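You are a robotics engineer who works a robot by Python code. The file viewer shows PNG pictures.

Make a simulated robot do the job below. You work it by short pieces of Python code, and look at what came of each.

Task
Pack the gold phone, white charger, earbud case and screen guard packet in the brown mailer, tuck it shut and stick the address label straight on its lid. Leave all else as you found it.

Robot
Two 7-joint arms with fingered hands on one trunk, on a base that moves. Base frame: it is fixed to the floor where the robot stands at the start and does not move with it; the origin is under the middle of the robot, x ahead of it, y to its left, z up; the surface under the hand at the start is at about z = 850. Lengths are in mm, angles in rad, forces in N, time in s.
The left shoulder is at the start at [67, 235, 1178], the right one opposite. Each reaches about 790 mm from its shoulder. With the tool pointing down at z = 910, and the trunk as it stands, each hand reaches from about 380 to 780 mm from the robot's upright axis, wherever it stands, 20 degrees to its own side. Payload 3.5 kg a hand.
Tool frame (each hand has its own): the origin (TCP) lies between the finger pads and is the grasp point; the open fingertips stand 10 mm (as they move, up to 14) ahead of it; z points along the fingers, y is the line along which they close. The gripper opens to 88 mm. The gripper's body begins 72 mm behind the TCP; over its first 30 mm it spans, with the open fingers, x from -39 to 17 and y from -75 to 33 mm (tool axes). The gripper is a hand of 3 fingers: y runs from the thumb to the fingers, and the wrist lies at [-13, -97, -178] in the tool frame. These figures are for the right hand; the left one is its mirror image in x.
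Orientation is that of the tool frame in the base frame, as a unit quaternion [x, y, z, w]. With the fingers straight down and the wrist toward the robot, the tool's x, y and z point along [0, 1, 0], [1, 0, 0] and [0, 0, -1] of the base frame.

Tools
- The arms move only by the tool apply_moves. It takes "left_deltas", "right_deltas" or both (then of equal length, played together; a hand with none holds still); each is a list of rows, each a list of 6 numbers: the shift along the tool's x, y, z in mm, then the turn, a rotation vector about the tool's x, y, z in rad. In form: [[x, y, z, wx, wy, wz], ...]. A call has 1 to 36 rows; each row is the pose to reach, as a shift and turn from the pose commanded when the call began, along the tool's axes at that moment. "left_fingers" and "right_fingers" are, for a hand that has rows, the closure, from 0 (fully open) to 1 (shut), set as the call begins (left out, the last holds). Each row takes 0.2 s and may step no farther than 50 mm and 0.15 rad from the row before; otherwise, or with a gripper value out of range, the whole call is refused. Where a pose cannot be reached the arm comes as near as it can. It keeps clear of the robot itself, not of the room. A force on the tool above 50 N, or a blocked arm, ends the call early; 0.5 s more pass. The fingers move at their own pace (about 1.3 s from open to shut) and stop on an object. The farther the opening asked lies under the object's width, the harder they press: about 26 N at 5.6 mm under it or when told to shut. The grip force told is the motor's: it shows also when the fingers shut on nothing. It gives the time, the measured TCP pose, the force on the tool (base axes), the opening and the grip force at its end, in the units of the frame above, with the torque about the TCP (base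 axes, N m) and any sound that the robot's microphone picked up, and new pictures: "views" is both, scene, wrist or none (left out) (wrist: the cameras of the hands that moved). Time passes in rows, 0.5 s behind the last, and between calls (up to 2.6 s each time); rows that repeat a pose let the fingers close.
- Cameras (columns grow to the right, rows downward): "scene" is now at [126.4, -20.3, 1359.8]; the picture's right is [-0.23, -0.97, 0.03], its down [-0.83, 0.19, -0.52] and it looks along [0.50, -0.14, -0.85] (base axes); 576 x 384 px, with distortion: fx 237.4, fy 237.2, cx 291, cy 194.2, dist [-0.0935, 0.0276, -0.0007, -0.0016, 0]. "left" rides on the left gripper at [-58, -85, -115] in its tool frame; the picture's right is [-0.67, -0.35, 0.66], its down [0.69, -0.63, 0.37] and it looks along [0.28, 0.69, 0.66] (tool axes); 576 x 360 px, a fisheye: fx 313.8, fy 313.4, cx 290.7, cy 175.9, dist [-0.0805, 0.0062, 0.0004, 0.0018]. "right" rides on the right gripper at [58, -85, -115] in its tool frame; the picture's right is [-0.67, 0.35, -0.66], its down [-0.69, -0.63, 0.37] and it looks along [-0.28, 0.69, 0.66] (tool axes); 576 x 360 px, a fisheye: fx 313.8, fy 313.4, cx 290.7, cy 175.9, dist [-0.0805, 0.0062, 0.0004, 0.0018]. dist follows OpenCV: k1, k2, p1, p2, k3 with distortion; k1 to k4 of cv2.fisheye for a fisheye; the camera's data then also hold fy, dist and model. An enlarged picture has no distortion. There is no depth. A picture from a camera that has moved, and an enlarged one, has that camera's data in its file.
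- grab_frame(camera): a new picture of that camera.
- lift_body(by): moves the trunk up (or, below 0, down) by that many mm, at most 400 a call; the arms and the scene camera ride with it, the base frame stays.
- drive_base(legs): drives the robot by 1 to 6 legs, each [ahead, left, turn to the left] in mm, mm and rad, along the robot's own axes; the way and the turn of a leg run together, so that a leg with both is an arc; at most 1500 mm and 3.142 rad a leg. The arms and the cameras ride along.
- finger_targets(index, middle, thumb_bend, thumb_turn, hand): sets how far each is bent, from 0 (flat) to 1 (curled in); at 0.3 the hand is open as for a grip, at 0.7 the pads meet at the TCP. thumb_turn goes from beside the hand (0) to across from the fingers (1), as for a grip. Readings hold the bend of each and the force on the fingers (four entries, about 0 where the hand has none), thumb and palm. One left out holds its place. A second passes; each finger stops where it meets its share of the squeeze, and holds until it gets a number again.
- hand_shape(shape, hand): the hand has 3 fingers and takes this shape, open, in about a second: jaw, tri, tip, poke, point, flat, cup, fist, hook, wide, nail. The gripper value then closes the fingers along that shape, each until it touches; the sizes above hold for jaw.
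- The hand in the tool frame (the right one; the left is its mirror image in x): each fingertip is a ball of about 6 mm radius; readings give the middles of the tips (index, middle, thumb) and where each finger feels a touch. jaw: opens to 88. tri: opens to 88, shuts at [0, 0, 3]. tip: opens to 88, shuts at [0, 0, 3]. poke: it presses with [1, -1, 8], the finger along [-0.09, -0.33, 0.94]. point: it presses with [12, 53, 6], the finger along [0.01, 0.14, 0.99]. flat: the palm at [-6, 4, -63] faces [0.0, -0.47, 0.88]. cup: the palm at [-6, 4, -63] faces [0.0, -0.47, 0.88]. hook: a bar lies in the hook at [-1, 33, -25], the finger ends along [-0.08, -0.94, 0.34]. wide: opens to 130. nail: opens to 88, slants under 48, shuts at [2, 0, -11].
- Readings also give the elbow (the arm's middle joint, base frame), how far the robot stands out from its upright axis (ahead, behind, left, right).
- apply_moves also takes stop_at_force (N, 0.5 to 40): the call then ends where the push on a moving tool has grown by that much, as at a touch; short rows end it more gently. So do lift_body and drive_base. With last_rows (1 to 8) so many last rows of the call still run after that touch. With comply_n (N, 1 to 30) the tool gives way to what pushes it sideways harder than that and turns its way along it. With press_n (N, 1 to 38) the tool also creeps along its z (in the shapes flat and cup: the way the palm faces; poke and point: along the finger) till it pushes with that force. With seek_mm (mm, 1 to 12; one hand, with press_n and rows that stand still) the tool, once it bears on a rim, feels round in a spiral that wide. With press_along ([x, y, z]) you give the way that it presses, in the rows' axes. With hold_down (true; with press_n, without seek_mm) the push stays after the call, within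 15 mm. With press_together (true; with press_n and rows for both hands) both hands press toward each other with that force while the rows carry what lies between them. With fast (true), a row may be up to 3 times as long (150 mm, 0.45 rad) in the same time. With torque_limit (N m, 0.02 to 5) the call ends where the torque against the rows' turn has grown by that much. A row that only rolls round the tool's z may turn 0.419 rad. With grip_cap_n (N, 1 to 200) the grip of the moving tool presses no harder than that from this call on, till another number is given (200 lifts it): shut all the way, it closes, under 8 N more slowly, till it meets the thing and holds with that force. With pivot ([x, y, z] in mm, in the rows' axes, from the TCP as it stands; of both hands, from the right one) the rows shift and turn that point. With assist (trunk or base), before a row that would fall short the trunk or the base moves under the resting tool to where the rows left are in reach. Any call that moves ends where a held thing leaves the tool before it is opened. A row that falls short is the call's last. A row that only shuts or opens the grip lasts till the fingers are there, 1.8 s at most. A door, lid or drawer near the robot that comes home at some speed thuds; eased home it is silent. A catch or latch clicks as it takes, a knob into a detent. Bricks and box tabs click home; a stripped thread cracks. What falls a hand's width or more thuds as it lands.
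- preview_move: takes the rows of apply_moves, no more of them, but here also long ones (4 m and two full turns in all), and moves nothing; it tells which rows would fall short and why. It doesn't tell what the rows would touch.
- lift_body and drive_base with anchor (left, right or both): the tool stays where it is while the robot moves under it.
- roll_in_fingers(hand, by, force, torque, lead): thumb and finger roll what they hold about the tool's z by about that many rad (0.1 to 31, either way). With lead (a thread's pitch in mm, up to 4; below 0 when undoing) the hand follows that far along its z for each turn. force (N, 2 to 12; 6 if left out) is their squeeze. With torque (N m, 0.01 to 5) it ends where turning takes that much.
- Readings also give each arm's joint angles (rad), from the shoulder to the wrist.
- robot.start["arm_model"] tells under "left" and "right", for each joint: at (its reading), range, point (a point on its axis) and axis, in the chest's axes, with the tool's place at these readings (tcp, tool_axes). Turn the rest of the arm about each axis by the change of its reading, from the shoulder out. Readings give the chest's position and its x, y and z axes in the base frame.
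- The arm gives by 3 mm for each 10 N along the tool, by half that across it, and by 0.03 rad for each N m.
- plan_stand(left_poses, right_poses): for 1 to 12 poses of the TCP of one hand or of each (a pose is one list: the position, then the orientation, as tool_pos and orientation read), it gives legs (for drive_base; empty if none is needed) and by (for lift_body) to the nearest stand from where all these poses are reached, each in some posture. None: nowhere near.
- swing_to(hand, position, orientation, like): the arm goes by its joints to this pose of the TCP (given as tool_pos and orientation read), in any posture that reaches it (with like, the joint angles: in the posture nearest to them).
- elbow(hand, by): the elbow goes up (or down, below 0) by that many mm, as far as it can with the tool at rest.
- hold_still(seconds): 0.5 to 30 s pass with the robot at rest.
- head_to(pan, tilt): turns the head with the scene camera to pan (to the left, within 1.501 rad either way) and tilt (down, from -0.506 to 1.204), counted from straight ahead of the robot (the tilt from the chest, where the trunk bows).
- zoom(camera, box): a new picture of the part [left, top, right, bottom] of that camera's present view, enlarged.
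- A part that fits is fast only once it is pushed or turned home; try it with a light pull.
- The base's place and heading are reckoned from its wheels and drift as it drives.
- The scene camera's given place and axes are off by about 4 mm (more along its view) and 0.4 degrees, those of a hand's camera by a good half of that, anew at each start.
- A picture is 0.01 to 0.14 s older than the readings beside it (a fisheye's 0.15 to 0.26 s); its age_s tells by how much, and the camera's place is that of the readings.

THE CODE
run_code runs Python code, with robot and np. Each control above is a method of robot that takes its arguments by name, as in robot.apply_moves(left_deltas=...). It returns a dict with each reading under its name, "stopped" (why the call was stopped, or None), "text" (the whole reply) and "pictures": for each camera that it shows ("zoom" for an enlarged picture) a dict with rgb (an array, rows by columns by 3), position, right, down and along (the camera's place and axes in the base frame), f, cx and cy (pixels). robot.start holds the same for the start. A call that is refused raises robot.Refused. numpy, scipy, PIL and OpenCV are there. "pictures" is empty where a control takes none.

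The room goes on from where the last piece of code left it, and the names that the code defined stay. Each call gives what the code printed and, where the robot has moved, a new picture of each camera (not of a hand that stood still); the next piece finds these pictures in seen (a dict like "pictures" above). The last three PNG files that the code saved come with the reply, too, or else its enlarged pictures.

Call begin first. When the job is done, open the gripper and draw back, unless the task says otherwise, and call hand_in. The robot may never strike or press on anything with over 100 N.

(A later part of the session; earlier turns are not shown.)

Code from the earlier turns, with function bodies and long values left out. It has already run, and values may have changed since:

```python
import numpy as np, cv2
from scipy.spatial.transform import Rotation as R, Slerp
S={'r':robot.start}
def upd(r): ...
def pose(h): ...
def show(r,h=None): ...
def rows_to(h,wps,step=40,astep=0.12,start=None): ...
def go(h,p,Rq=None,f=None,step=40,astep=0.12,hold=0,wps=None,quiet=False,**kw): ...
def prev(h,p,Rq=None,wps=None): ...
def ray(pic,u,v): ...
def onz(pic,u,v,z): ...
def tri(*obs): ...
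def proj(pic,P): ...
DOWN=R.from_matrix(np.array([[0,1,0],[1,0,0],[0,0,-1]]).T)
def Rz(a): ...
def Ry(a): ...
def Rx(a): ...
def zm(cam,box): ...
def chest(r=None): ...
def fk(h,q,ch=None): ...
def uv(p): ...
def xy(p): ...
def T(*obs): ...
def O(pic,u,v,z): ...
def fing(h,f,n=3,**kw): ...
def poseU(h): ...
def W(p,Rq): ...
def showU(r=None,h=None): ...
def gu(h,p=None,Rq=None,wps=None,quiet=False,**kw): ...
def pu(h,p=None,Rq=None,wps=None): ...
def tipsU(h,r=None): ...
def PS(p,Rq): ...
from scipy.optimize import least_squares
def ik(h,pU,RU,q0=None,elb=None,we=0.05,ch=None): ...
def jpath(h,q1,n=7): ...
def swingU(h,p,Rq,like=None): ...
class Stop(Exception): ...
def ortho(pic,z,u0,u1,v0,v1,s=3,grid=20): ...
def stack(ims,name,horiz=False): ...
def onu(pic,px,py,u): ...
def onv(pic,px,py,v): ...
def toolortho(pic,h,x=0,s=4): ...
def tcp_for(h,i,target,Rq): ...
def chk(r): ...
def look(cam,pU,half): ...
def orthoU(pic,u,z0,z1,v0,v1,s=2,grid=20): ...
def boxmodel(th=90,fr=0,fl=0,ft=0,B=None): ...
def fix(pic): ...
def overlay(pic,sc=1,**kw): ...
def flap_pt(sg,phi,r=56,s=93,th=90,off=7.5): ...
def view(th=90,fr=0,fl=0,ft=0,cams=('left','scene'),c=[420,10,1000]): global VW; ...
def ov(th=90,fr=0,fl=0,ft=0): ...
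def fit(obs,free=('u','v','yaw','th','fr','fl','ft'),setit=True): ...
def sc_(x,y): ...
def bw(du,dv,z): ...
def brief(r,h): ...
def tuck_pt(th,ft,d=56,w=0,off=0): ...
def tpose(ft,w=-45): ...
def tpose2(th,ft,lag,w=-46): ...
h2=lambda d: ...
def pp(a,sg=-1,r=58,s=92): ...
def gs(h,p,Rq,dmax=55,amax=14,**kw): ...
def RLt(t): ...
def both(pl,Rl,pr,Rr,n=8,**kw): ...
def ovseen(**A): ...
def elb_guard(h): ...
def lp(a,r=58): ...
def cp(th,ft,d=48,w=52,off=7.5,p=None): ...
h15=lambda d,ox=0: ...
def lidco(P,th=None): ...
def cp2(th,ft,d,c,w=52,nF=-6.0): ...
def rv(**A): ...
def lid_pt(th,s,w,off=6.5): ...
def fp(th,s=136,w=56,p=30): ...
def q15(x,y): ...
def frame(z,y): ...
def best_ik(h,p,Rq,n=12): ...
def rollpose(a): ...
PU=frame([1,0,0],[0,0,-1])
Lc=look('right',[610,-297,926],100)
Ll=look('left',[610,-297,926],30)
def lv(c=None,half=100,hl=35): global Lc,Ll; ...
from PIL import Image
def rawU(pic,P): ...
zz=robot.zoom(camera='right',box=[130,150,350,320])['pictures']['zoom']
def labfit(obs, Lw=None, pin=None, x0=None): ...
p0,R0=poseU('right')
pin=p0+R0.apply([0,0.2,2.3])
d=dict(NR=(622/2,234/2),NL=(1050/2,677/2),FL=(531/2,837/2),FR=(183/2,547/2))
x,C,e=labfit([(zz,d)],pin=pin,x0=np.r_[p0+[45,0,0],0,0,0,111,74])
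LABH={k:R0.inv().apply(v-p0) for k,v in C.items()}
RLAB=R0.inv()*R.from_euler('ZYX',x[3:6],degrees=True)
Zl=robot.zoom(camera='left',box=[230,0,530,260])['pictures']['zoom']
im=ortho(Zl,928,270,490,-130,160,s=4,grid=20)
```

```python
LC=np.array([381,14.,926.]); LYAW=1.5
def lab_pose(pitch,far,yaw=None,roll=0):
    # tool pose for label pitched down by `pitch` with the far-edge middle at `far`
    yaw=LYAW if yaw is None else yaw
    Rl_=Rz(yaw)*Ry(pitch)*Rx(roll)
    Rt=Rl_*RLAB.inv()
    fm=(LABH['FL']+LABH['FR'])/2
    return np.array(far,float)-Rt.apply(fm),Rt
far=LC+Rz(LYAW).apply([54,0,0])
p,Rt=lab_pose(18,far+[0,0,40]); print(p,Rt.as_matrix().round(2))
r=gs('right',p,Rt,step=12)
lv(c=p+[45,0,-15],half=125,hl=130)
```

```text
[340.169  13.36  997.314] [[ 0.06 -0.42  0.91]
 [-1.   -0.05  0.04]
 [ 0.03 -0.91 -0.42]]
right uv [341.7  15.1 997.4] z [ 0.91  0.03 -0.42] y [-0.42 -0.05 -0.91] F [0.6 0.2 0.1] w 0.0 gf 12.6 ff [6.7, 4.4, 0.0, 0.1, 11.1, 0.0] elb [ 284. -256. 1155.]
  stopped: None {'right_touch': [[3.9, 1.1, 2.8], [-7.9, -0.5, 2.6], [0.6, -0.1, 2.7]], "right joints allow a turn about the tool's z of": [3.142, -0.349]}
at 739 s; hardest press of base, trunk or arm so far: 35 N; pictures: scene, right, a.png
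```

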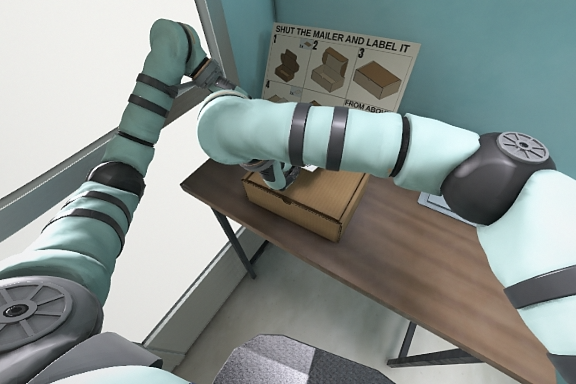

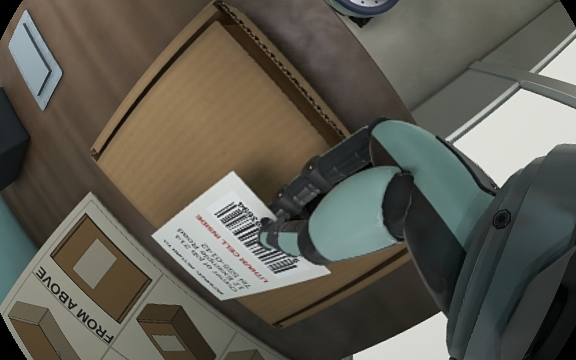

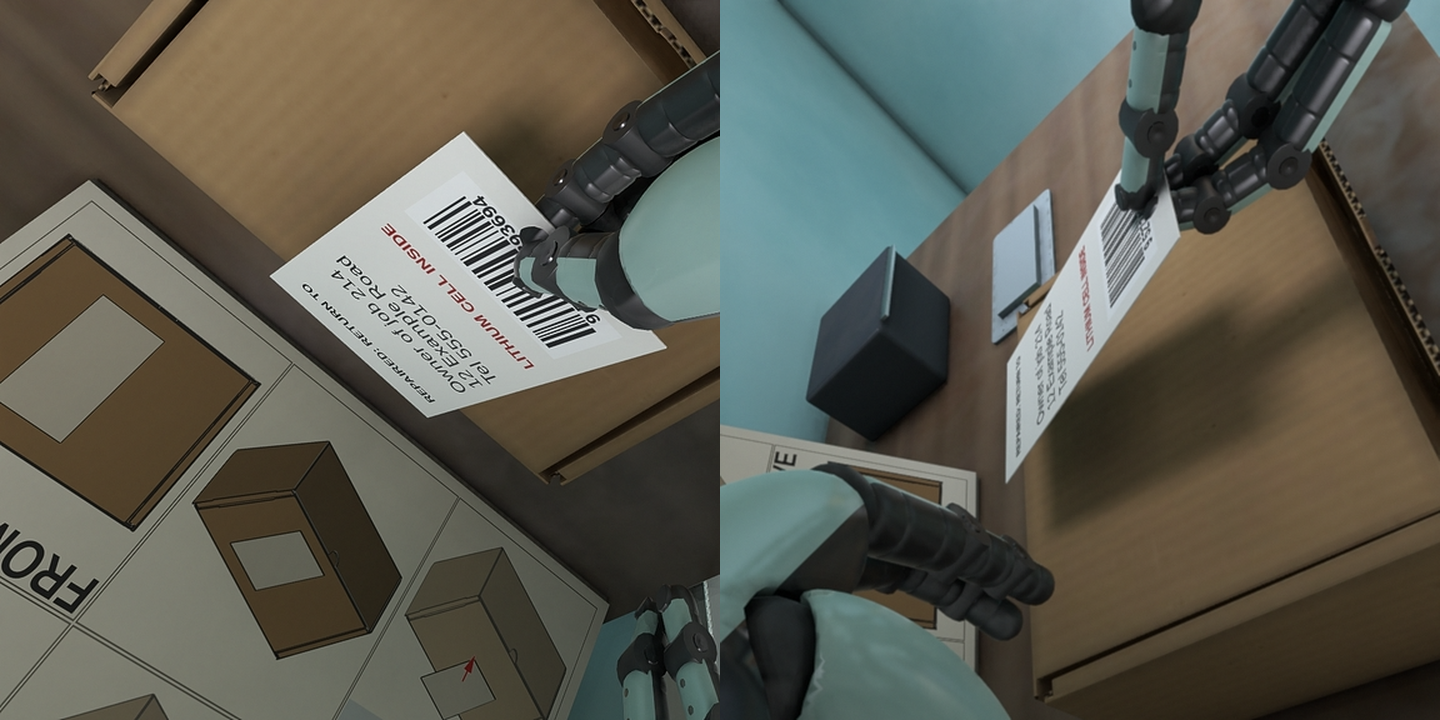

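```python
def LR(x,y): return (x/1.25,y/1.25)
def LL(x,y): return ((x-720)/1.25,y/1.25)
p0,R0=poseU('right')
dR=dict(NR=LR(464,131),NL=LR(667,349),FL=LR(428,417.5),FR=LR(270,276))
dL=dict(FL=LL(1005,484),FR=LL(1007,360),NL=LL(1180,232))
x,C,e=labfit([(Lc,dR),(Ll,dL)],x0=np.r_[p0+[45,0,-15],0,18,0,108,72])
print(x.round(1),{k:v.round(1) for k,v in C.items()},e)
x1,C1,e=labfit([(Lc,dR)],pin=p0+R0.apply([0,0.2,2.3]),x0=np.r_[p0+[45,0,-15],0,18,0,108,72])
print(x1.round(1),{k:v.round(1) for k,v in C1.items()},e)
print({k:R0.inv().apply(v-p0).round(1) for k,v in C1.items()})
for nm,px in dict(dip=(1215,233),dip_c=(1212,215),pip=(1290,190),pip2=(1308,176),prox=(1385,45)).items():
    q=onv(Ll,*LL(*px),p0[1]+14); print(nm,np.round(q,1),np.round(R0.inv().apply(q-p0),1))
# lid corners
print('hinge L',T((Lc,*LR(546,481)),(Ll,*LL(1036,683))))
```

```text
[387.6  15.7 979.6   2.6  20.2   2.3 113.1  73.9] {'NR': array([335.8, -23.6, 997.7]), 'NL': array([ 333.5,   50.3, 1000.5]), 'FL': array([439.5,  55.1, 961.5]), 'FR': array([441.8, -18.8, 958.7])} [-0.3 -0.7  3.  -0.6 -0.5  0.  -1.2  0.8  2.1 -3.5  0.5  3.1 -3.   1.4]
[386.5  15.2 980.8   2.4  19.8   2.7 109.6  73. ] {'NR': array([335.9, -23.4, 997.8]), 'NL': array([ 334. ,   49.5, 1000.9]), 'FL': array([437.1,  53.8, 963.8]), 'FR': array([439. , -19.1, 960.6])} [-0.1  0.2  0.2 -0.2 -0.2  0.2  0.1 -0.3  0. ]
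{'NR': array([38.1,  4. , -6.7]), 'NL': array([-34.6,  -1.7,  -7.4]), 'FL': array([-35. , -11.2, 101.9]), 'FR': array([ 37.8,  -5.5, 102.6])}
dip [328.8  29.1 979.5] [-15.2  21.   -3.8]
dip_c [326.6  29.1 985.3] [-15.1  16.6  -8.2]
pip [304.9  29.1 975.9] [-16.4  34.2 -24. ]
pip2 [299.1  29.1 976.2] [-16.7  36.3 -29.4]
prox [270.7  29.1 994.2] [-17.6  31.8 -62.7]
hinge L (array([453.7, 131.7, 930.8]), [0.3, 0.3])
at 739 s; hardest press of base, trunk or arm so far: 35 N; pictures: none, as the robot has not moved
```

```python
LABH={k:R0.inv().apply(v-p0) for k,v in C1.items()}
RLAB=R0.inv()*R.from_euler('ZYX',x1[3:6],degrees=True)
far=np.array([380,15,926.])+Rz(LYAW).apply([55,0,0])
p,Rt=lab_pose(17.5,far+[0,0,14]); print(p,Rt.as_matrix().round(2))
r=chk(gu('right',p,Rt,step=6,astep=0.02,hold=2))
print(poseU('left')[0], S['left_joint angles'] if 'left_joint angles' in S else None)
for yw in (-55,-65,-80):
    print(yw,pu('left',(425,15,950),Rz(yw)*DOWN)['text'])
lv(c=p+[45,0,-15],half=125,hl=130)
```

```text
[337.277  15.647 971.218] [[ 0.05 -0.38  0.92]
 [-1.   -0.09  0.01]
 [ 0.07 -0.92 -0.38]]
right uv [336.4  14.4 970.3] z [ 0.92  0.02 -0.39] y [-0.38 -0.09 -0.92] F [-0.3  0.7 -0.4] w 0.0 gf 11.4 ff [6.6, 4.3, 0.0, 0.1, 11.1, 0.0] elb [ 278. -248. 1139.]
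  stopped: None {'left_mean force': [0.19, -0.02, 0.03], 'right_mean force': [0.3, 0.25, -0.17], 'right_touch': [[6.7, 1.1, 3.4], [-8.4, 0.3, 3.1], [-0.4, 0.3, 2.8]], "right joints allow a turn about the tool's z of": [3.142, -0.349]}
[ 378.768  189.744 1000.7  ] None
every row is in reach
left fingertips at the last pose, as now bent (base frame): [[447.0, 60.0, 948.0], [458.0, 69.0, 947.0], [379.0, 132.0, 949.0]]
-55 every row is in reach
left fingertips at the last pose, as now bent (base frame): [[447.0, 60.0, 948.0], [458.0, 69.0, 947.0], [379.0, 132.0, 949.0]]
every row is in reach
left fingertips at the last pose, as now bent (base frame): [[440.0, 55.0, 948.0], [452.0, 62.0, 947.0], [386.0, 138.0, 949.0]]
-65 every row is in reach
left fingertips at the last pose, as now bent (base frame): [[440.0, 55.0, 948.0], [452.0, 62.0, 947.0], [386.0, 138.0, 949.0]]
every row is in reach
left fingertips at the last pose, as now bent (base frame): [[429.0, 50.0, 948.0], [442.0, 54.0, 947.0], [397.0, 144.0, 949.0]]
-80 every row is in reach
left fingertips at the last pose, as now bent (base frame): [[429.0, 50.0, 948.0], [442.0, 54.0, 947.0], [397.0, 144.0, 949.0]]
at 741 s; hardest press of base, trunk or arm so far: 35 N; pictures: scene, right, a.png
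```

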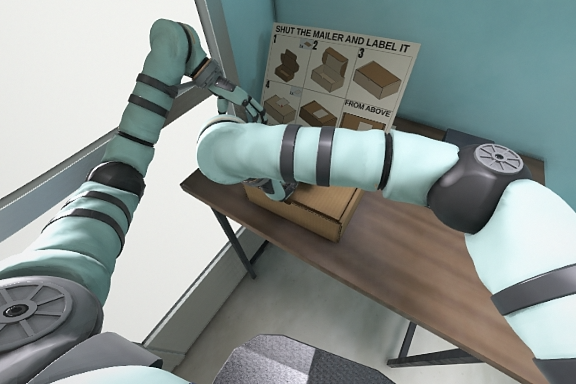

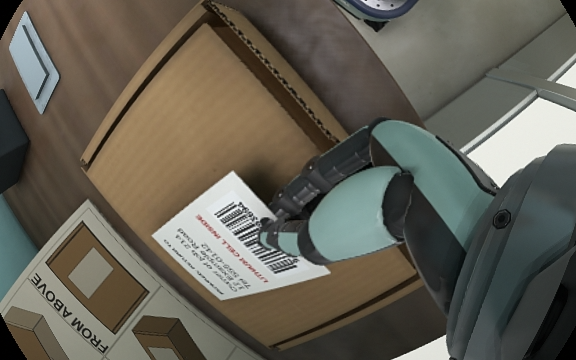

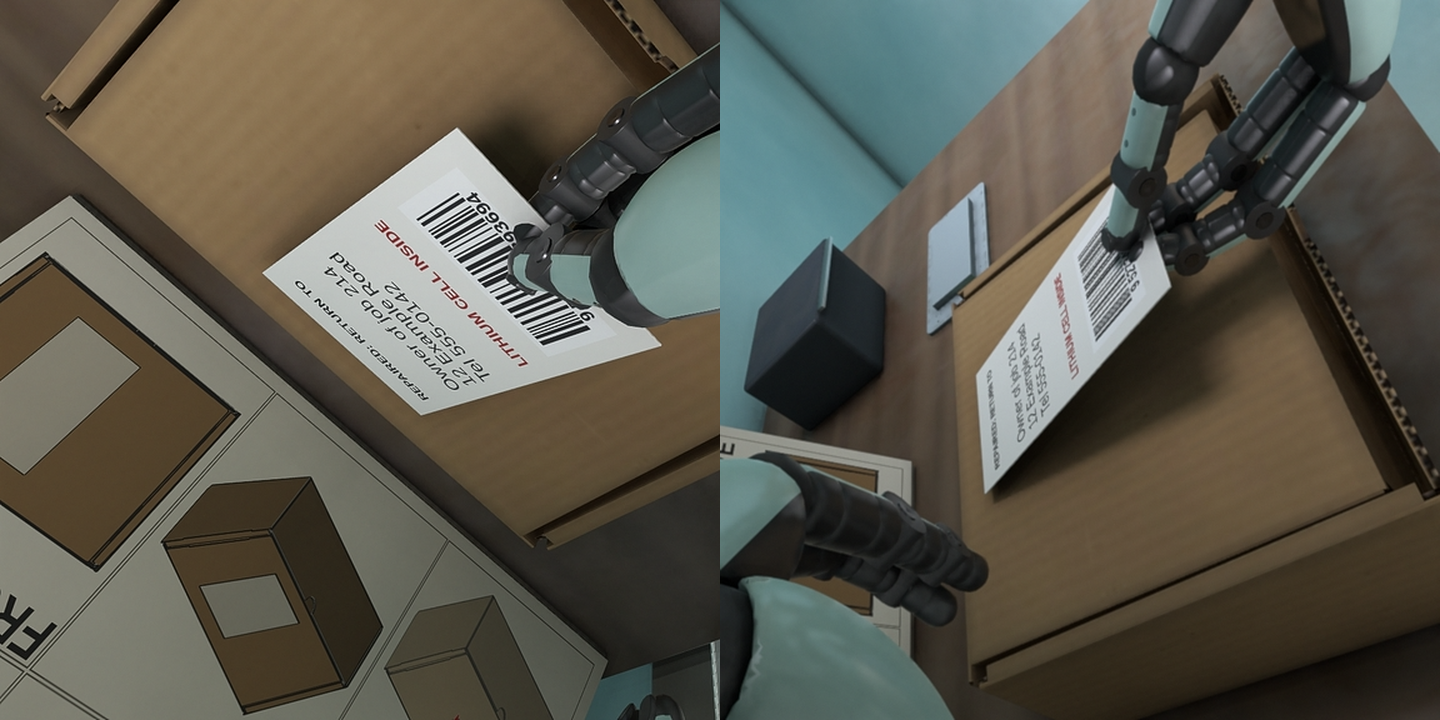

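```python
p0,R0=poseU('right')
dR=dict(NR=LR(457,127),NL=LR(661.5,345),FL=LR(422,414.5),FR=LR(262.5,272.5))
dL=dict(FL=LL(985,493),FR=LL(977,375),NL=LL(1171,287))
x,C,e=labfit([(Lc,dR),(Ll,dL)],x0=np.r_[p0+[45,0,-15],0,18,0,108,72])
print(x.round(1),{k:v.round(1) for k,v in C.items()},e)
x1,C1,e=labfit([(Lc,dR)],pin=p0+R0.apply([0,0.2,2.3]),x0=np.r_[p0+[45,0,-15],0,18,0,108,72])
print(x1.round(1),{k:v.round(1) for k,v in C1.items()},e)
a=T((Lc,*LR(531,546)),(Ll,*LL(974,686))); b=T((Lc,*LR(47,116)),(Ll,*LL(953,304)))
print(a,b)
for z in (926,929,931):
    a=O(Lc,*LR(531,546),z); b=O(Lc,*LR(47,116),z); print(z,a,b,np.degrees(np.arctan2(b[0]-a[0],a[1]-b[1])))
ortho(Lc,930,300,480,-120,150,s=4).save('b.png')
```

```text
[384.4  15.6 953.6   1.6  18.   -0.5 112.6  74.2] {'NR': array([331.9, -22.9, 971.3]), 'NL': array([329.7,  51.2, 970.7]), 'FL': array([436.8,  54.1, 935.9]), 'FR': array([439. , -20. , 936.5])} [ 0.  -0.5  1.7 -0.6 -0.7  0.2 -0.5  0.7  1.8 -0.9  0.4  0.9 -2.4  0.6]
[383.1  15.1 954.9   1.4  17.8  -0.4 109.8  73.5] {'NR': array([331.8, -22.9, 971.9]), 'NL': array([329.9,  50.6, 971.4]), 'FL': array([434.5,  53.1, 937.8]), 'FR': array([436.4, -20.4, 938.4])} [-0.1  0.2  0.1 -0.2 -0.1  0.2  0.1 -0.2  0. ]
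(array([457.5, 136.7, 925.6]), [0.5, 0.5]) (array([ 459.5, -100.6,  930.5]), [0.5, 0.5])
926 [457.8 136.5 926. ] [ 464.  -102.1  926. ] 1.488490830716431
929 [454.4 133.5 929. ] [ 460.6 -101.   929. ] 1.514503600378252
931 [452.2 131.5 931. ] [ 458.3 -100.2  931. ] 1.5080860564756173
at 741 s; hardest press of base, trunk or arm so far: 35 N; pictures: b.png
```

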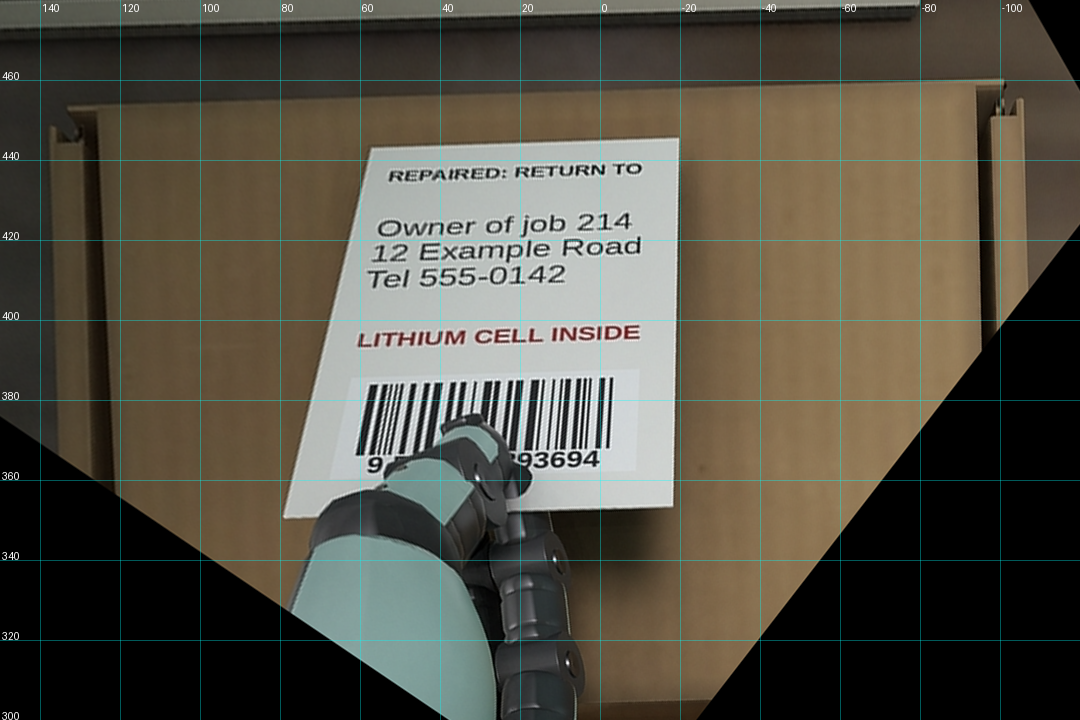

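```python
LABH={k:R0.inv().apply(v-p0) for k,v in C1.items()}
RLAB=R0.inv()*R.from_euler('ZYX',x1[3:6],degrees=True)
far=np.array([435.0,17,929.])
p,Rt=lab_pose(16,far); print(p,Rt.as_matrix().round(2))
r=chk(gu('right',p,Rt,step=2,astep=0.01,hold=2))
Lc=look('right',p+[45,0,-15],125); Ll=look('left',p+[45,0,-15],100)
stack([Image.fromarray(Lc['rgb']).resize((720,720),Image.LANCZOS),Image.fromarray(Ll['rgb']).resize((720,720),Image.LANCZOS)],'a.png',True)
```

```text
[335.043  14.802 958.084] [[ 0.05 -0.36  0.93]
 [-1.   -0.08  0.02]
 [ 0.07 -0.93 -0.36]]
right uv [335.8  14.5 959.3] z [ 0.93  0.02 -0.36] y [-0.36 -0.08 -0.93] F [-0.7  0.9  0. ] w 0.0 gf 12.2 ff [6.6, 4.6, 0.0, 0.0, 11.1, 0.0] elb [ 279. -249. 1143.]
  stopped: None {'left_mean force': [0.3, -0.5, 0.41], 'right_mean force': [-0.21, 0.1, -0.11], 'right_touch': [[5.6, 2.0, 2.7], [-8.5, -0.1, 3.6], [-0.2, -0.6, 3.6]], "right joints allow a turn about the tool's z of": [3.142, -0.175]}
at 743 s; hardest press of base, trunk or arm so far: 35 N; pictures: scene, right, a.png
```

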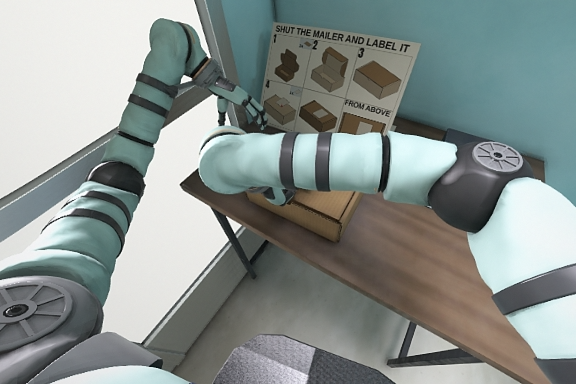

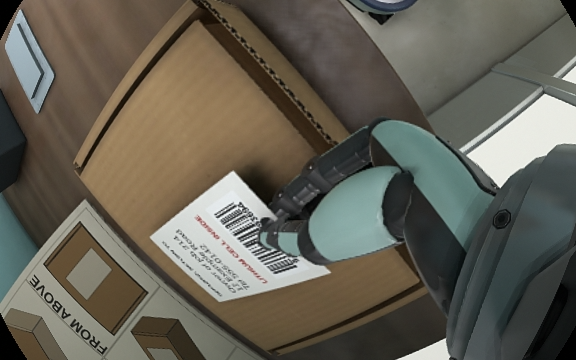

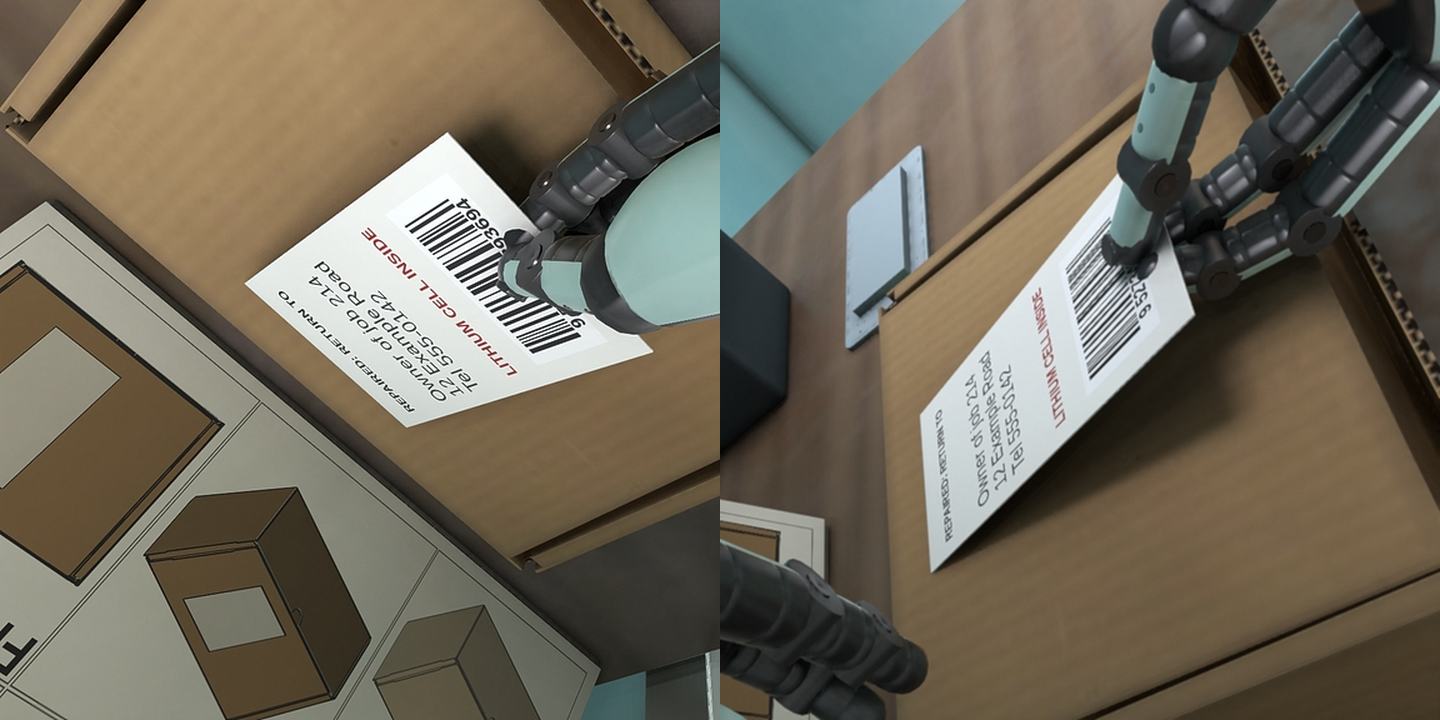

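```python
p,Rt=poseU('right')
r=chk(gu('right',p+[0.3,0,-4],Rt,step=1.5,astep=0.01,hold=1))
r=upd(robot.hand_shape(shape='poke',hand='left'))
print(r['left_fingertips'])
RLp=Rz(-72)*DOWN
print(ik('left',(425,17,960),RLp))
r=chk(gu('left',(425,100,1000),RLp,step=20))
r=chk(gu('left',(425,20,975),RLp,step=15))
print(tipsU('left'))
Lc=look('right',p+[45,0,-15],125); Ll=look('left',p+[45,0,-15],170)
stack([Image.fromarray(Lc['rgb']).resize((720,720),Image.LANCZOS),Image.fromarray(Ll['rgb']).resize((720,720),Image.LANCZOS)],'a.png',True)
```

```text
right uv [336.4  15.1 956.3] z [ 0.93  0.02 -0.36] y [-0.36 -0.08 -0.93] F [-0.3  0.1  0.1] w 0.0 gf 12.4 ff [5.7, 4.7, 0.0, 0.0, 10.5, 0.0] elb [ 279. -249. 1140.]
  stopped: None {'right_touch': [[5.0, 0.9, 3.4], [-9.9, -0.1, 3.0], [0.0, -0.3, 3.0]], "right joints allow a turn about the tool's z of": [3.142, -0.175]}
[[-1.9, 3.8, 2.9], [7.7, -1.8, -34.7], [-9.0, 2.4, -31.8]]
(array([ 1.065,  0.519, -0.225,  1.445,  2.047, -2.171, -0.002]), 0.0, 0.0, array([164., 164., 993.]), array([ 407.,  113., 1138.]))
left uv [ 426.    99.2 1000.9] z [-0.  0. -1.] y [ 0.31 -0.95 -0.  ] F [-0.3 -0.   0.3] w 0.0 gf 0.0 ff [0.0, 0.0, 0.0, 0.0, 0.1, 0.0] elb [ 160.  196. 1034.]
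  stopped: None {'right_touch': [[5.6, 1.0, 2.0], [-8.9, -0.6, 3.3], [-1.2, 0.2, 2.5]], "left joints allow a turn about the tool's z of": [0.698, -2.443]}
left uv [424.9  20.7 974.9] z [-0.  0. -1.] y [ 0.31 -0.95 -0.  ] F [0.5 0.  0. ] w 0.0 gf 0.0 ff [0.0, 0.0, 0.1, 0.0, 0.0, 0.0] elb [ 168.  163. 1005.]
  stopped: None {'right_touch': [[5.7, 1.2, 2.3], [-9.1, -0.3, 1.8], [-1.3, 0.8, 3.3]], "left joints allow a turn about the tool's z of": [0.873, -1.396]}
[[ 423.7   19.2  971.7]
 [ 431.5   25.8 1014.4]
 [ 418.9   21.2 1009.5]]
at 748 s; hardest press of base, trunk or arm so far: 35 N; pictures: scene, right, left, a.png
```

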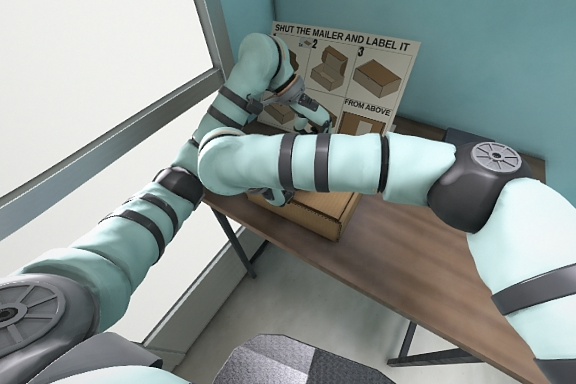

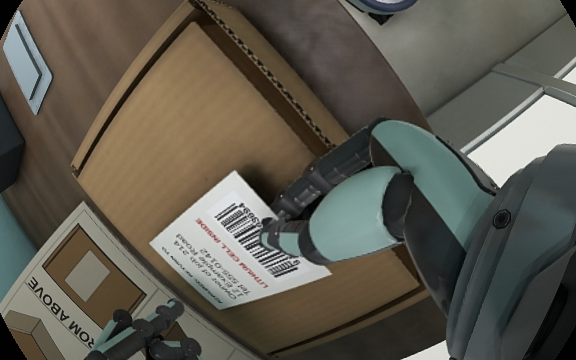

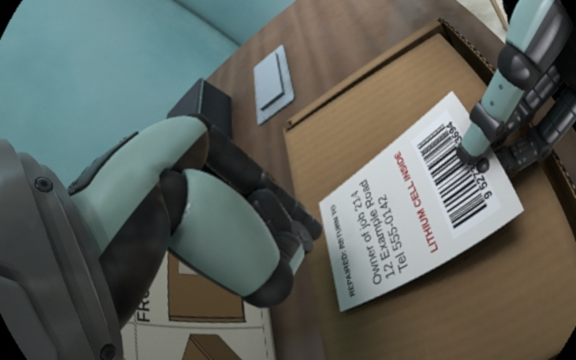

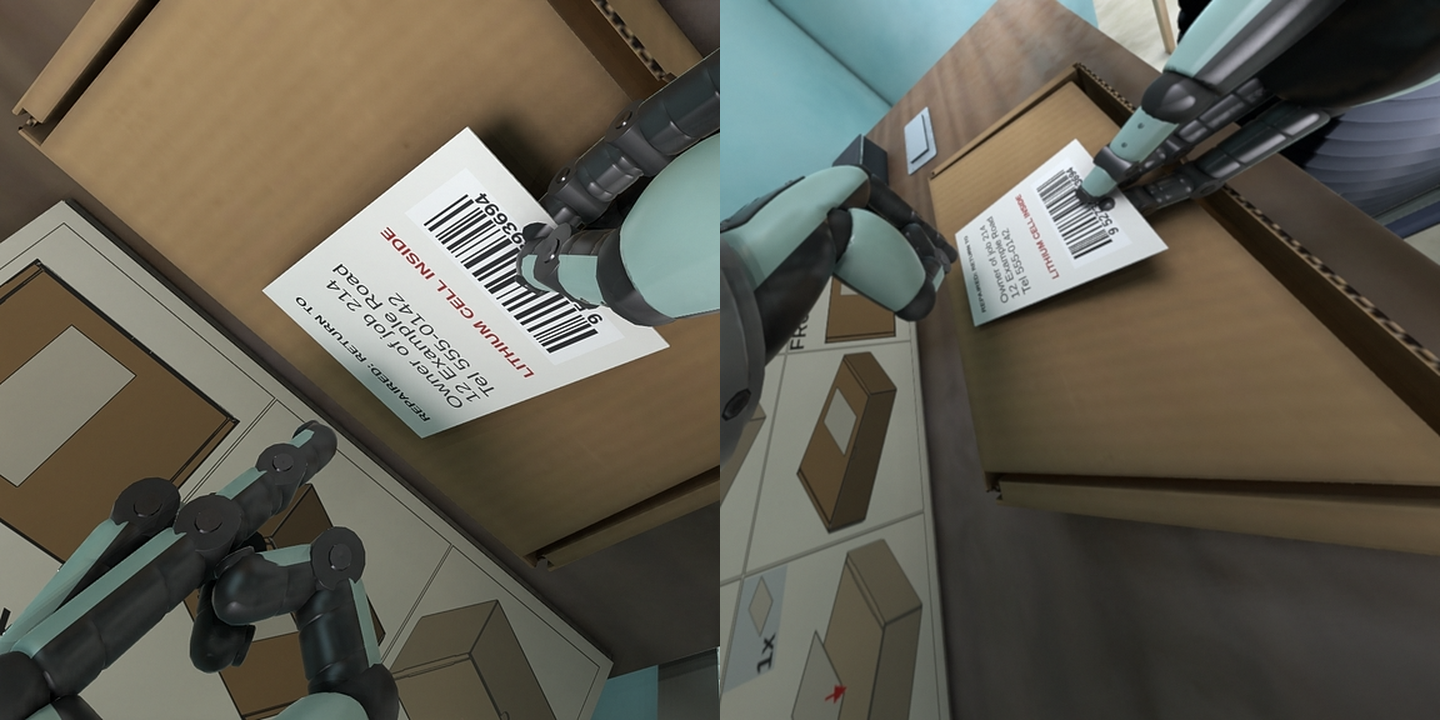

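```python
r=chk(gu('left',(428,18.5,948),RLp,step=8))
r=gu('left',(428,18.5,936),RLp,step=1,stop_at_force=1.0)
print(tipsU('left')[0], r.get('left_touch'))
Lc=look('right',(400,17,935),100); Ll=look('left',(400,17,935),150)
stack([Image.fromarray(Lc['rgb']).resize((720,720),Image.LANCZOS),Image.fromarray(Ll['rgb']).resize((720,720),Image.LANCZOS)],'a.png',True)
```

```text
left uv [428.6  17.2 946.9] z [ 0.  0. -1.] y [ 0.31 -0.95  0.  ] F [-0.7 -0.4 -0.6] w 0.0 gf 0.1 ff [0.0, 0.0, 0.1, 0.2, 0.0, 0.0] elb [162. 158. 985.]
  stopped: None {'right_touch': [[4.8, 1.8, 2.4], [-8.8, 0.0, 2.8], [-0.6, 1.3, 3.8]], "left joints allow a turn about the tool's z of": [0.873, -1.047]}
left uv [428.8  18.9 943.4] z [ 0.  0. -1.] y [ 0.32 -0.95  0.  ] F [ 0.1  0.1 -0.8] w 0.0 gf 0.0 ff [0.2, 0.0, 0.0, 0.1, 0.0, 0.1] elb [161. 155. 984.]
  stopped: stopped in row 5 (left hand): the force on the tool changed by as much as was asked; the commanded pose now lies on the row's line, as far along as the tool got {'right_touch': [[4.8, 2.2, 1.9], [-9.3, 0.6, 3.5], [-1.4, 2.0, 2.3]], "left joints allow a turn about the tool's z of": [0.873, -1.047], 'stopped in row 5 (left hand)': "the force on the tool changed by as much as was asked; the commanded pose now lies on the row's line, as far along as the tool got"}
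[427.6  17.4 940.2] None
at 751 s; hardest press of base, trunk or arm so far: 35 N; pictures: scene, left, a.png
```

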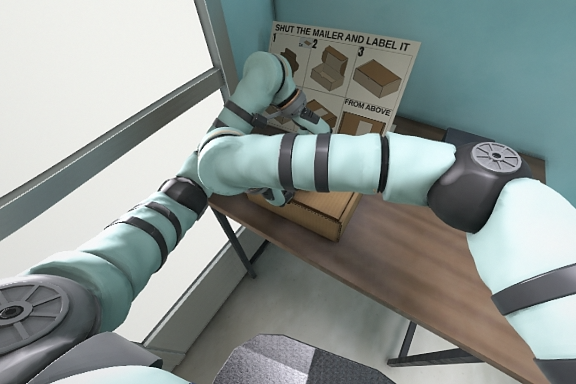

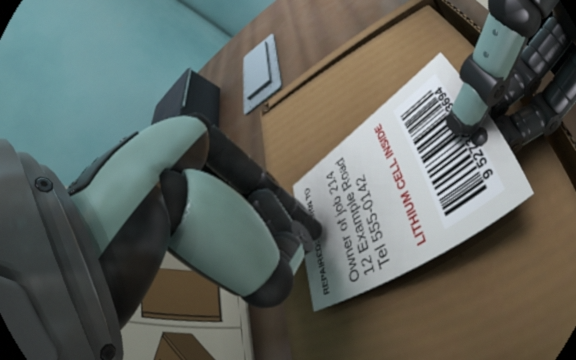

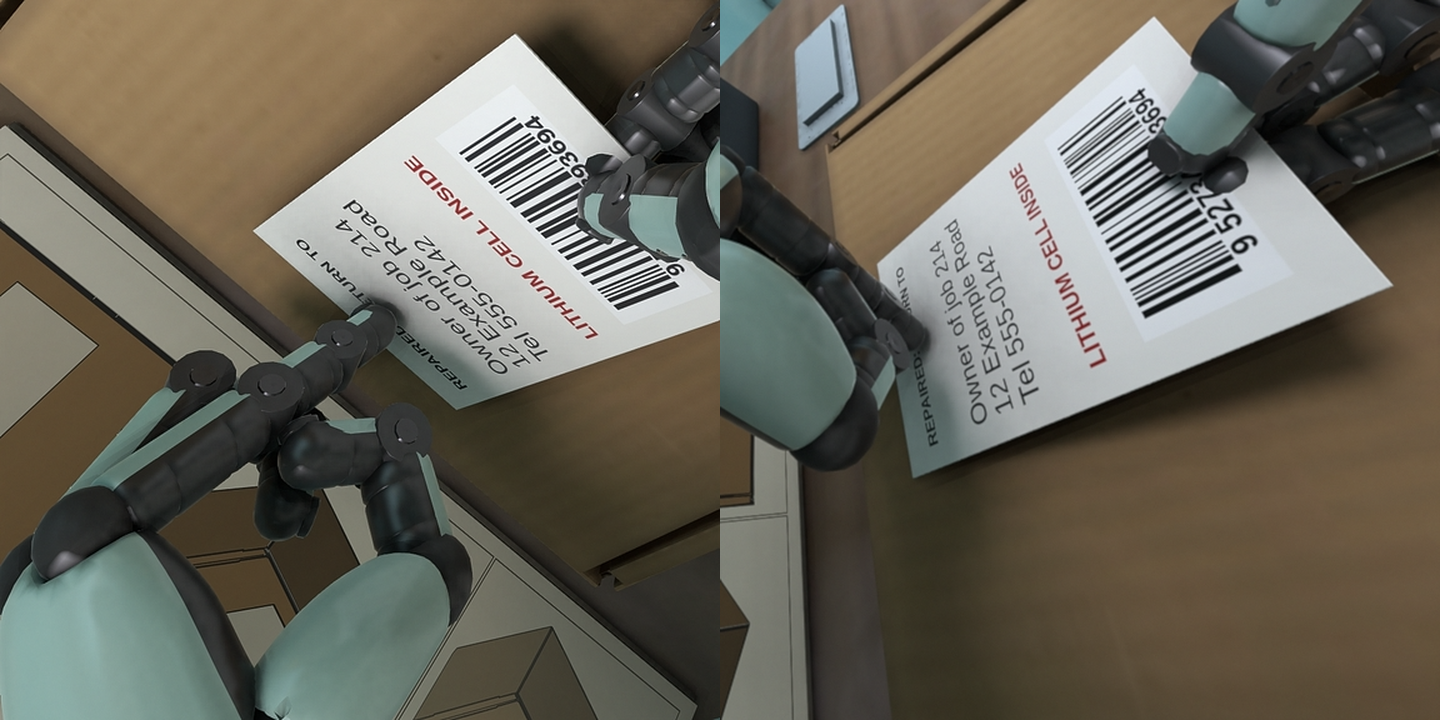

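```python
r=upd(robot.apply_moves(left_deltas=[[0]*6]*8,press_n=2,press_along=[0,0,1],hold_down=True))
showU(r,'left'); print(tipsU('left')[0], r.get('left_touch')); print(r['text'][-600:])
Lc=look('right',(400,17,935),100); Ll=look('left',(400,17,935),150)
stack([Image.fromarray(Lc['rgb']).resize((720,720),Image.LANCZOS),Image.fromarray(Ll['rgb']).resize((720,720),Image.LANCZOS)],'a.png',True)
```

```text
left uv [428.8  18.8 943. ] z [ 0. -0. -1.] y [ 0.32 -0.95  0.  ] F [ 0.5 -0.1  3.3] w 0.0 gf 0.0 ff [2.9, 0.0, 0.0, 0.0, 0.0, 0.0] elb [159. 155. 983.]
  stopped: None {'left_mean force': [0.25, 0.02, 1.47], 'left_still pressing with': 2, 'left_touch': [[-3.6, 2.7, 8.6], None, None], 'right_mean force': [-0.34, 0.03, 0.07], 'right_touch': [[5.5, 2.0, 2.1], [-9.4, 0.9, 3.7], [-0.4, 1.3, 2.9]], "left joints allow a turn about the tool's z of": [0.873, -1.047]}
[427.3  17.8 940.6] [[-3.6, 2.7, 8.6], None, None]
right_touch: [[5.5, 2.0, 2.1], [-9.4, 0.9, 3.7], [-0.4, 1.3, 2.9]]
right_joint angles: [1.836, -0.024, -1.363, 1.332, 1.799, -2.108, -0.55]
right_elbow: [319.1, -188.4, 1143.3]
left joints allow a turn about the tool's z of: [0.873, -1.047]
trunk travel left (down, up): [-208.0, 247.0]
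robot x, y, heading: [-37.4, -248.9, 0.422]
stands out: [609.0, 258.0, 400.0, 313.0]
chest position: [-15.8, -235.5, 1131.0]
chest axes: [[0.9003, 0.4031, -0.1643], [-0.4088, 0.9126, -0.0012], [0.1494, 0.0683, 0.9864]]
head pan, tilt: [0.351, 0.75]
hardest press of base, trunk or arm so far: 35 N
stops so far: 4
at 753 s; hardest press of base, trunk or arm so far: 35 N; pictures: scene, a.png
```

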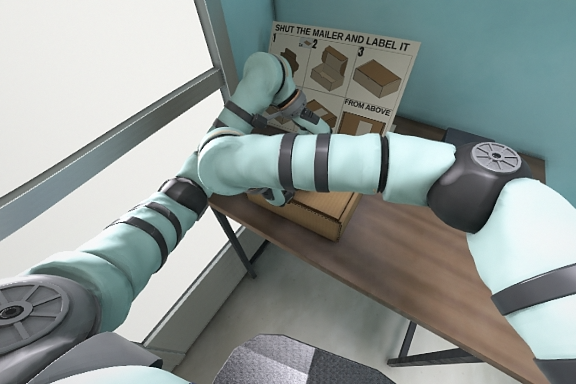

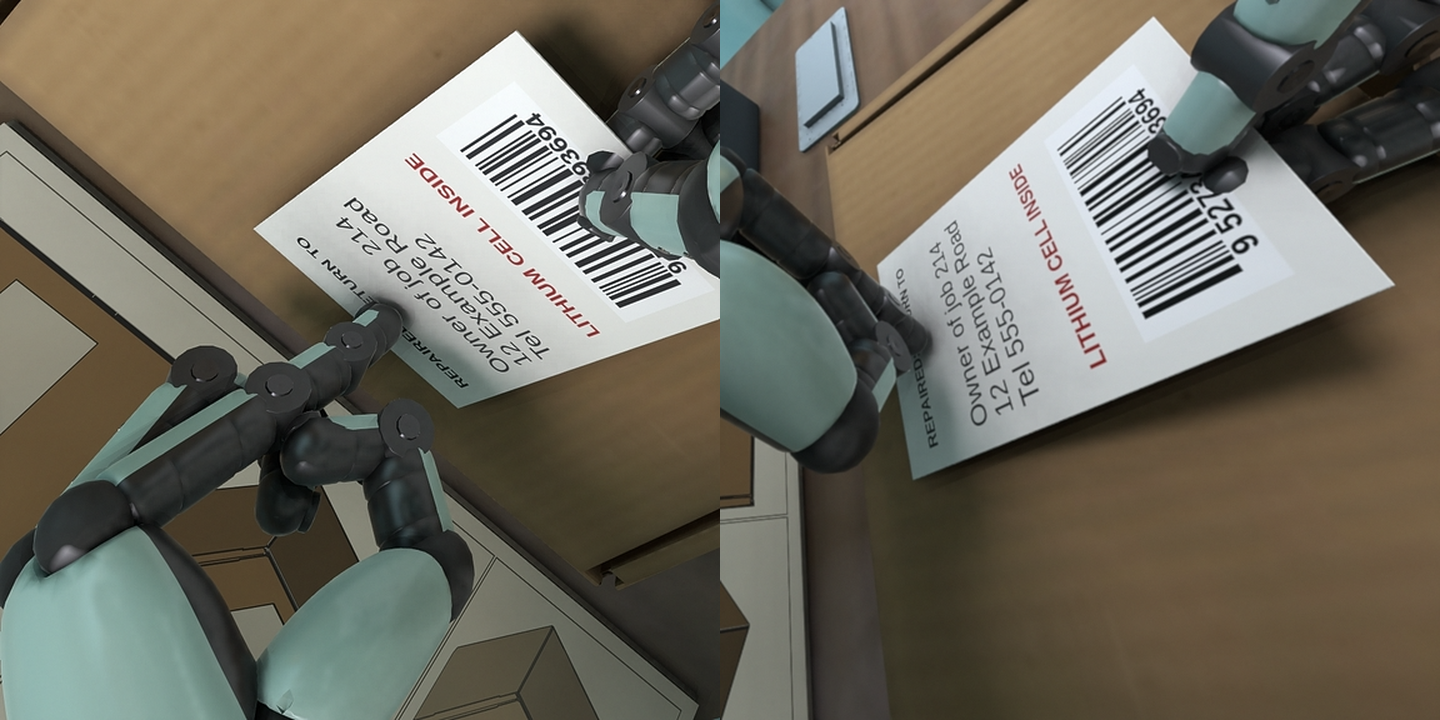

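```python
r=upd(robot.finger_targets(thumb_bend=0.55,hand='right'))
showU(r,'right'); showU(r,'left'); print(tipsU('right'))
Lc=look('right',(385,17,935),110); Ll=look('left',(385,17,935),150)
stack([Image.fromarray(Lc['rgb']).resize((720,720),Image.LANCZOS),Image.fromarray(Ll['rgb']).resize((720,720),Image.LANCZOS)],'a.png',True)
```

```text
right uv [336.2  15.1 956.2] z [ 0.93  0.02 -0.36] y [-0.36 -0.08 -0.93] F [-0.4 -0.4  0.3] w 9.8 gf 0.0 ff [0.2, 0.0, 0.2, 0.0, 0.0, 0.0] elb [ 276. -247. 1143.]
  stopped: None {'left_mean force': [0.2, -0.01, 2.8], 'left_still pressing with': 2, 'left_touch': [[-3.7, 3.6, 9.0], None, None], 'right_mean force': [-0.12, -0.06, -0.07]}
left uv [428.8  17.6 942.3] z [ 0.  0. -1.] y [ 0.32 -0.95  0.  ] F [0.4 0.6 1.8] w 0.0 gf 0.1 ff [1.8, 0.1, 0.1, 0.0, 0.0, 0.0] elb [162. 155. 982.]
  stopped: None {'left_mean force': [0.2, -0.01, 2.8], 'left_still pressing with': 2, 'left_touch': [[-3.7, 3.6, 9.0], None, None], 'right_mean force': [-0.12, -0.06, -0.07]}
[[337.2   9.6 950.7]
 [337.3  23.9 951. ]
 [346.1  17.6 972. ]]
at 755 s; hardest press of base, trunk or arm so far: 35 N; pictures: scene, right, a.png
```

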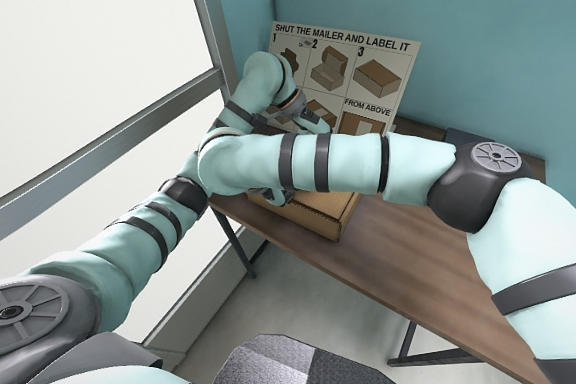

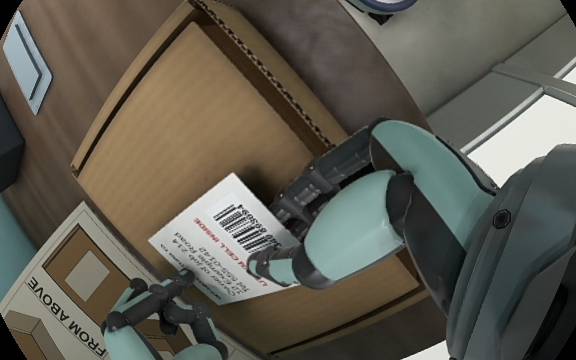

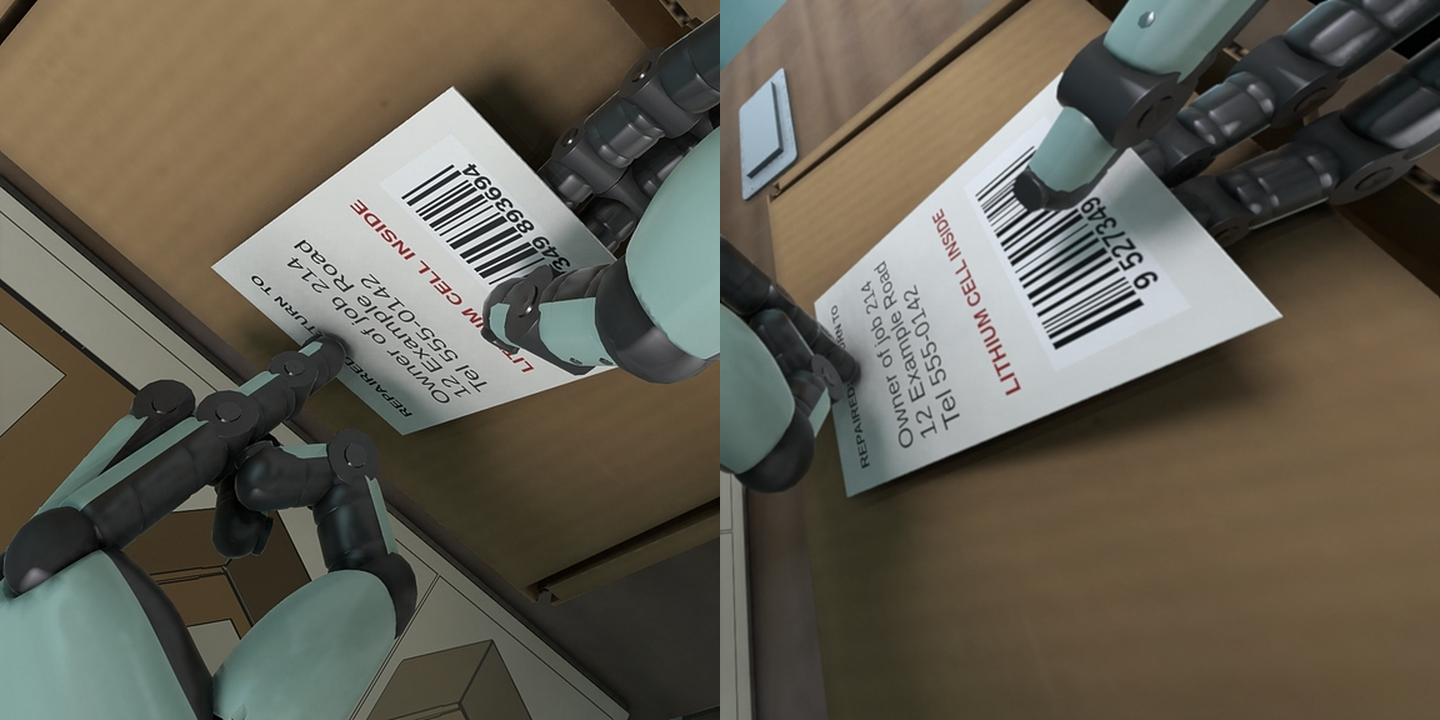

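```python
p,Rt=poseU('right')
print(pu('right',p+Rz(LYAW).apply([-24,0,0]),Rt)['text'])
r=gu('right',p+Rz(LYAW).apply([-9,0,0]),Rt,step=1.5,hold=1)
showU(r,'left')
Lc=look('right',(385,17,935),110); Ll=look('left',(385,17,935),150)
stack([Image.fromarray(Lc['rgb']).resize((720,720),Image.LANCZOS),Image.fromarray(Ll['rgb']).resize((720,720),Image.LANCZOS)],'a.png',True)
```

```text
every row is in reach
right fingertips at the last pose, as now bent (base frame): [[305.0, 69.0, 951.0], [302.0, 83.0, 951.0], [312.0, 79.0, 974.0]]
every row is in reach
right fingertips at the last pose, as now bent (base frame): [[305.0, 69.0, 951.0], [302.0, 83.0, 951.0], [312.0, 79.0, 974.0]]
right uv [327.3  13.8 954.7] z [ 0.93  0.02 -0.36] y [-0.36 -0.08 -0.93] F [ 0.1 -0.4  0.7] w 12.7 gf 0.0 ff [0.2, 0.1, 0.0, 0.0, 0.0, 0.1] elb [ 277. -244. 1147.]
  stopped: None {'left_still pressing with': 2, 'left_touch': [[-3.9, 2.1, 8.0], None, None], "right joints allow a turn about the tool's z of": [3.142, -0.175]}
left uv [429.   18.1 940.1] z [ 0. -0. -1.] y [ 0.32 -0.95  0.  ] F [-0.   0.3  1.1] w 0.0 gf 0.0 ff [1.6, 0.0, 0.1, 0.1, 0.1, 0.0] elb [159. 155. 984.]
  stopped: None {'left_still pressing with': 2, 'left_touch': [[-3.9, 2.1, 8.0], None, None], "right joints allow a turn about the tool's z of": [3.142, -0.175]}
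at 757 s; hardest press of base, trunk or arm so far: 35 N; pictures: scene, right, a.png
```

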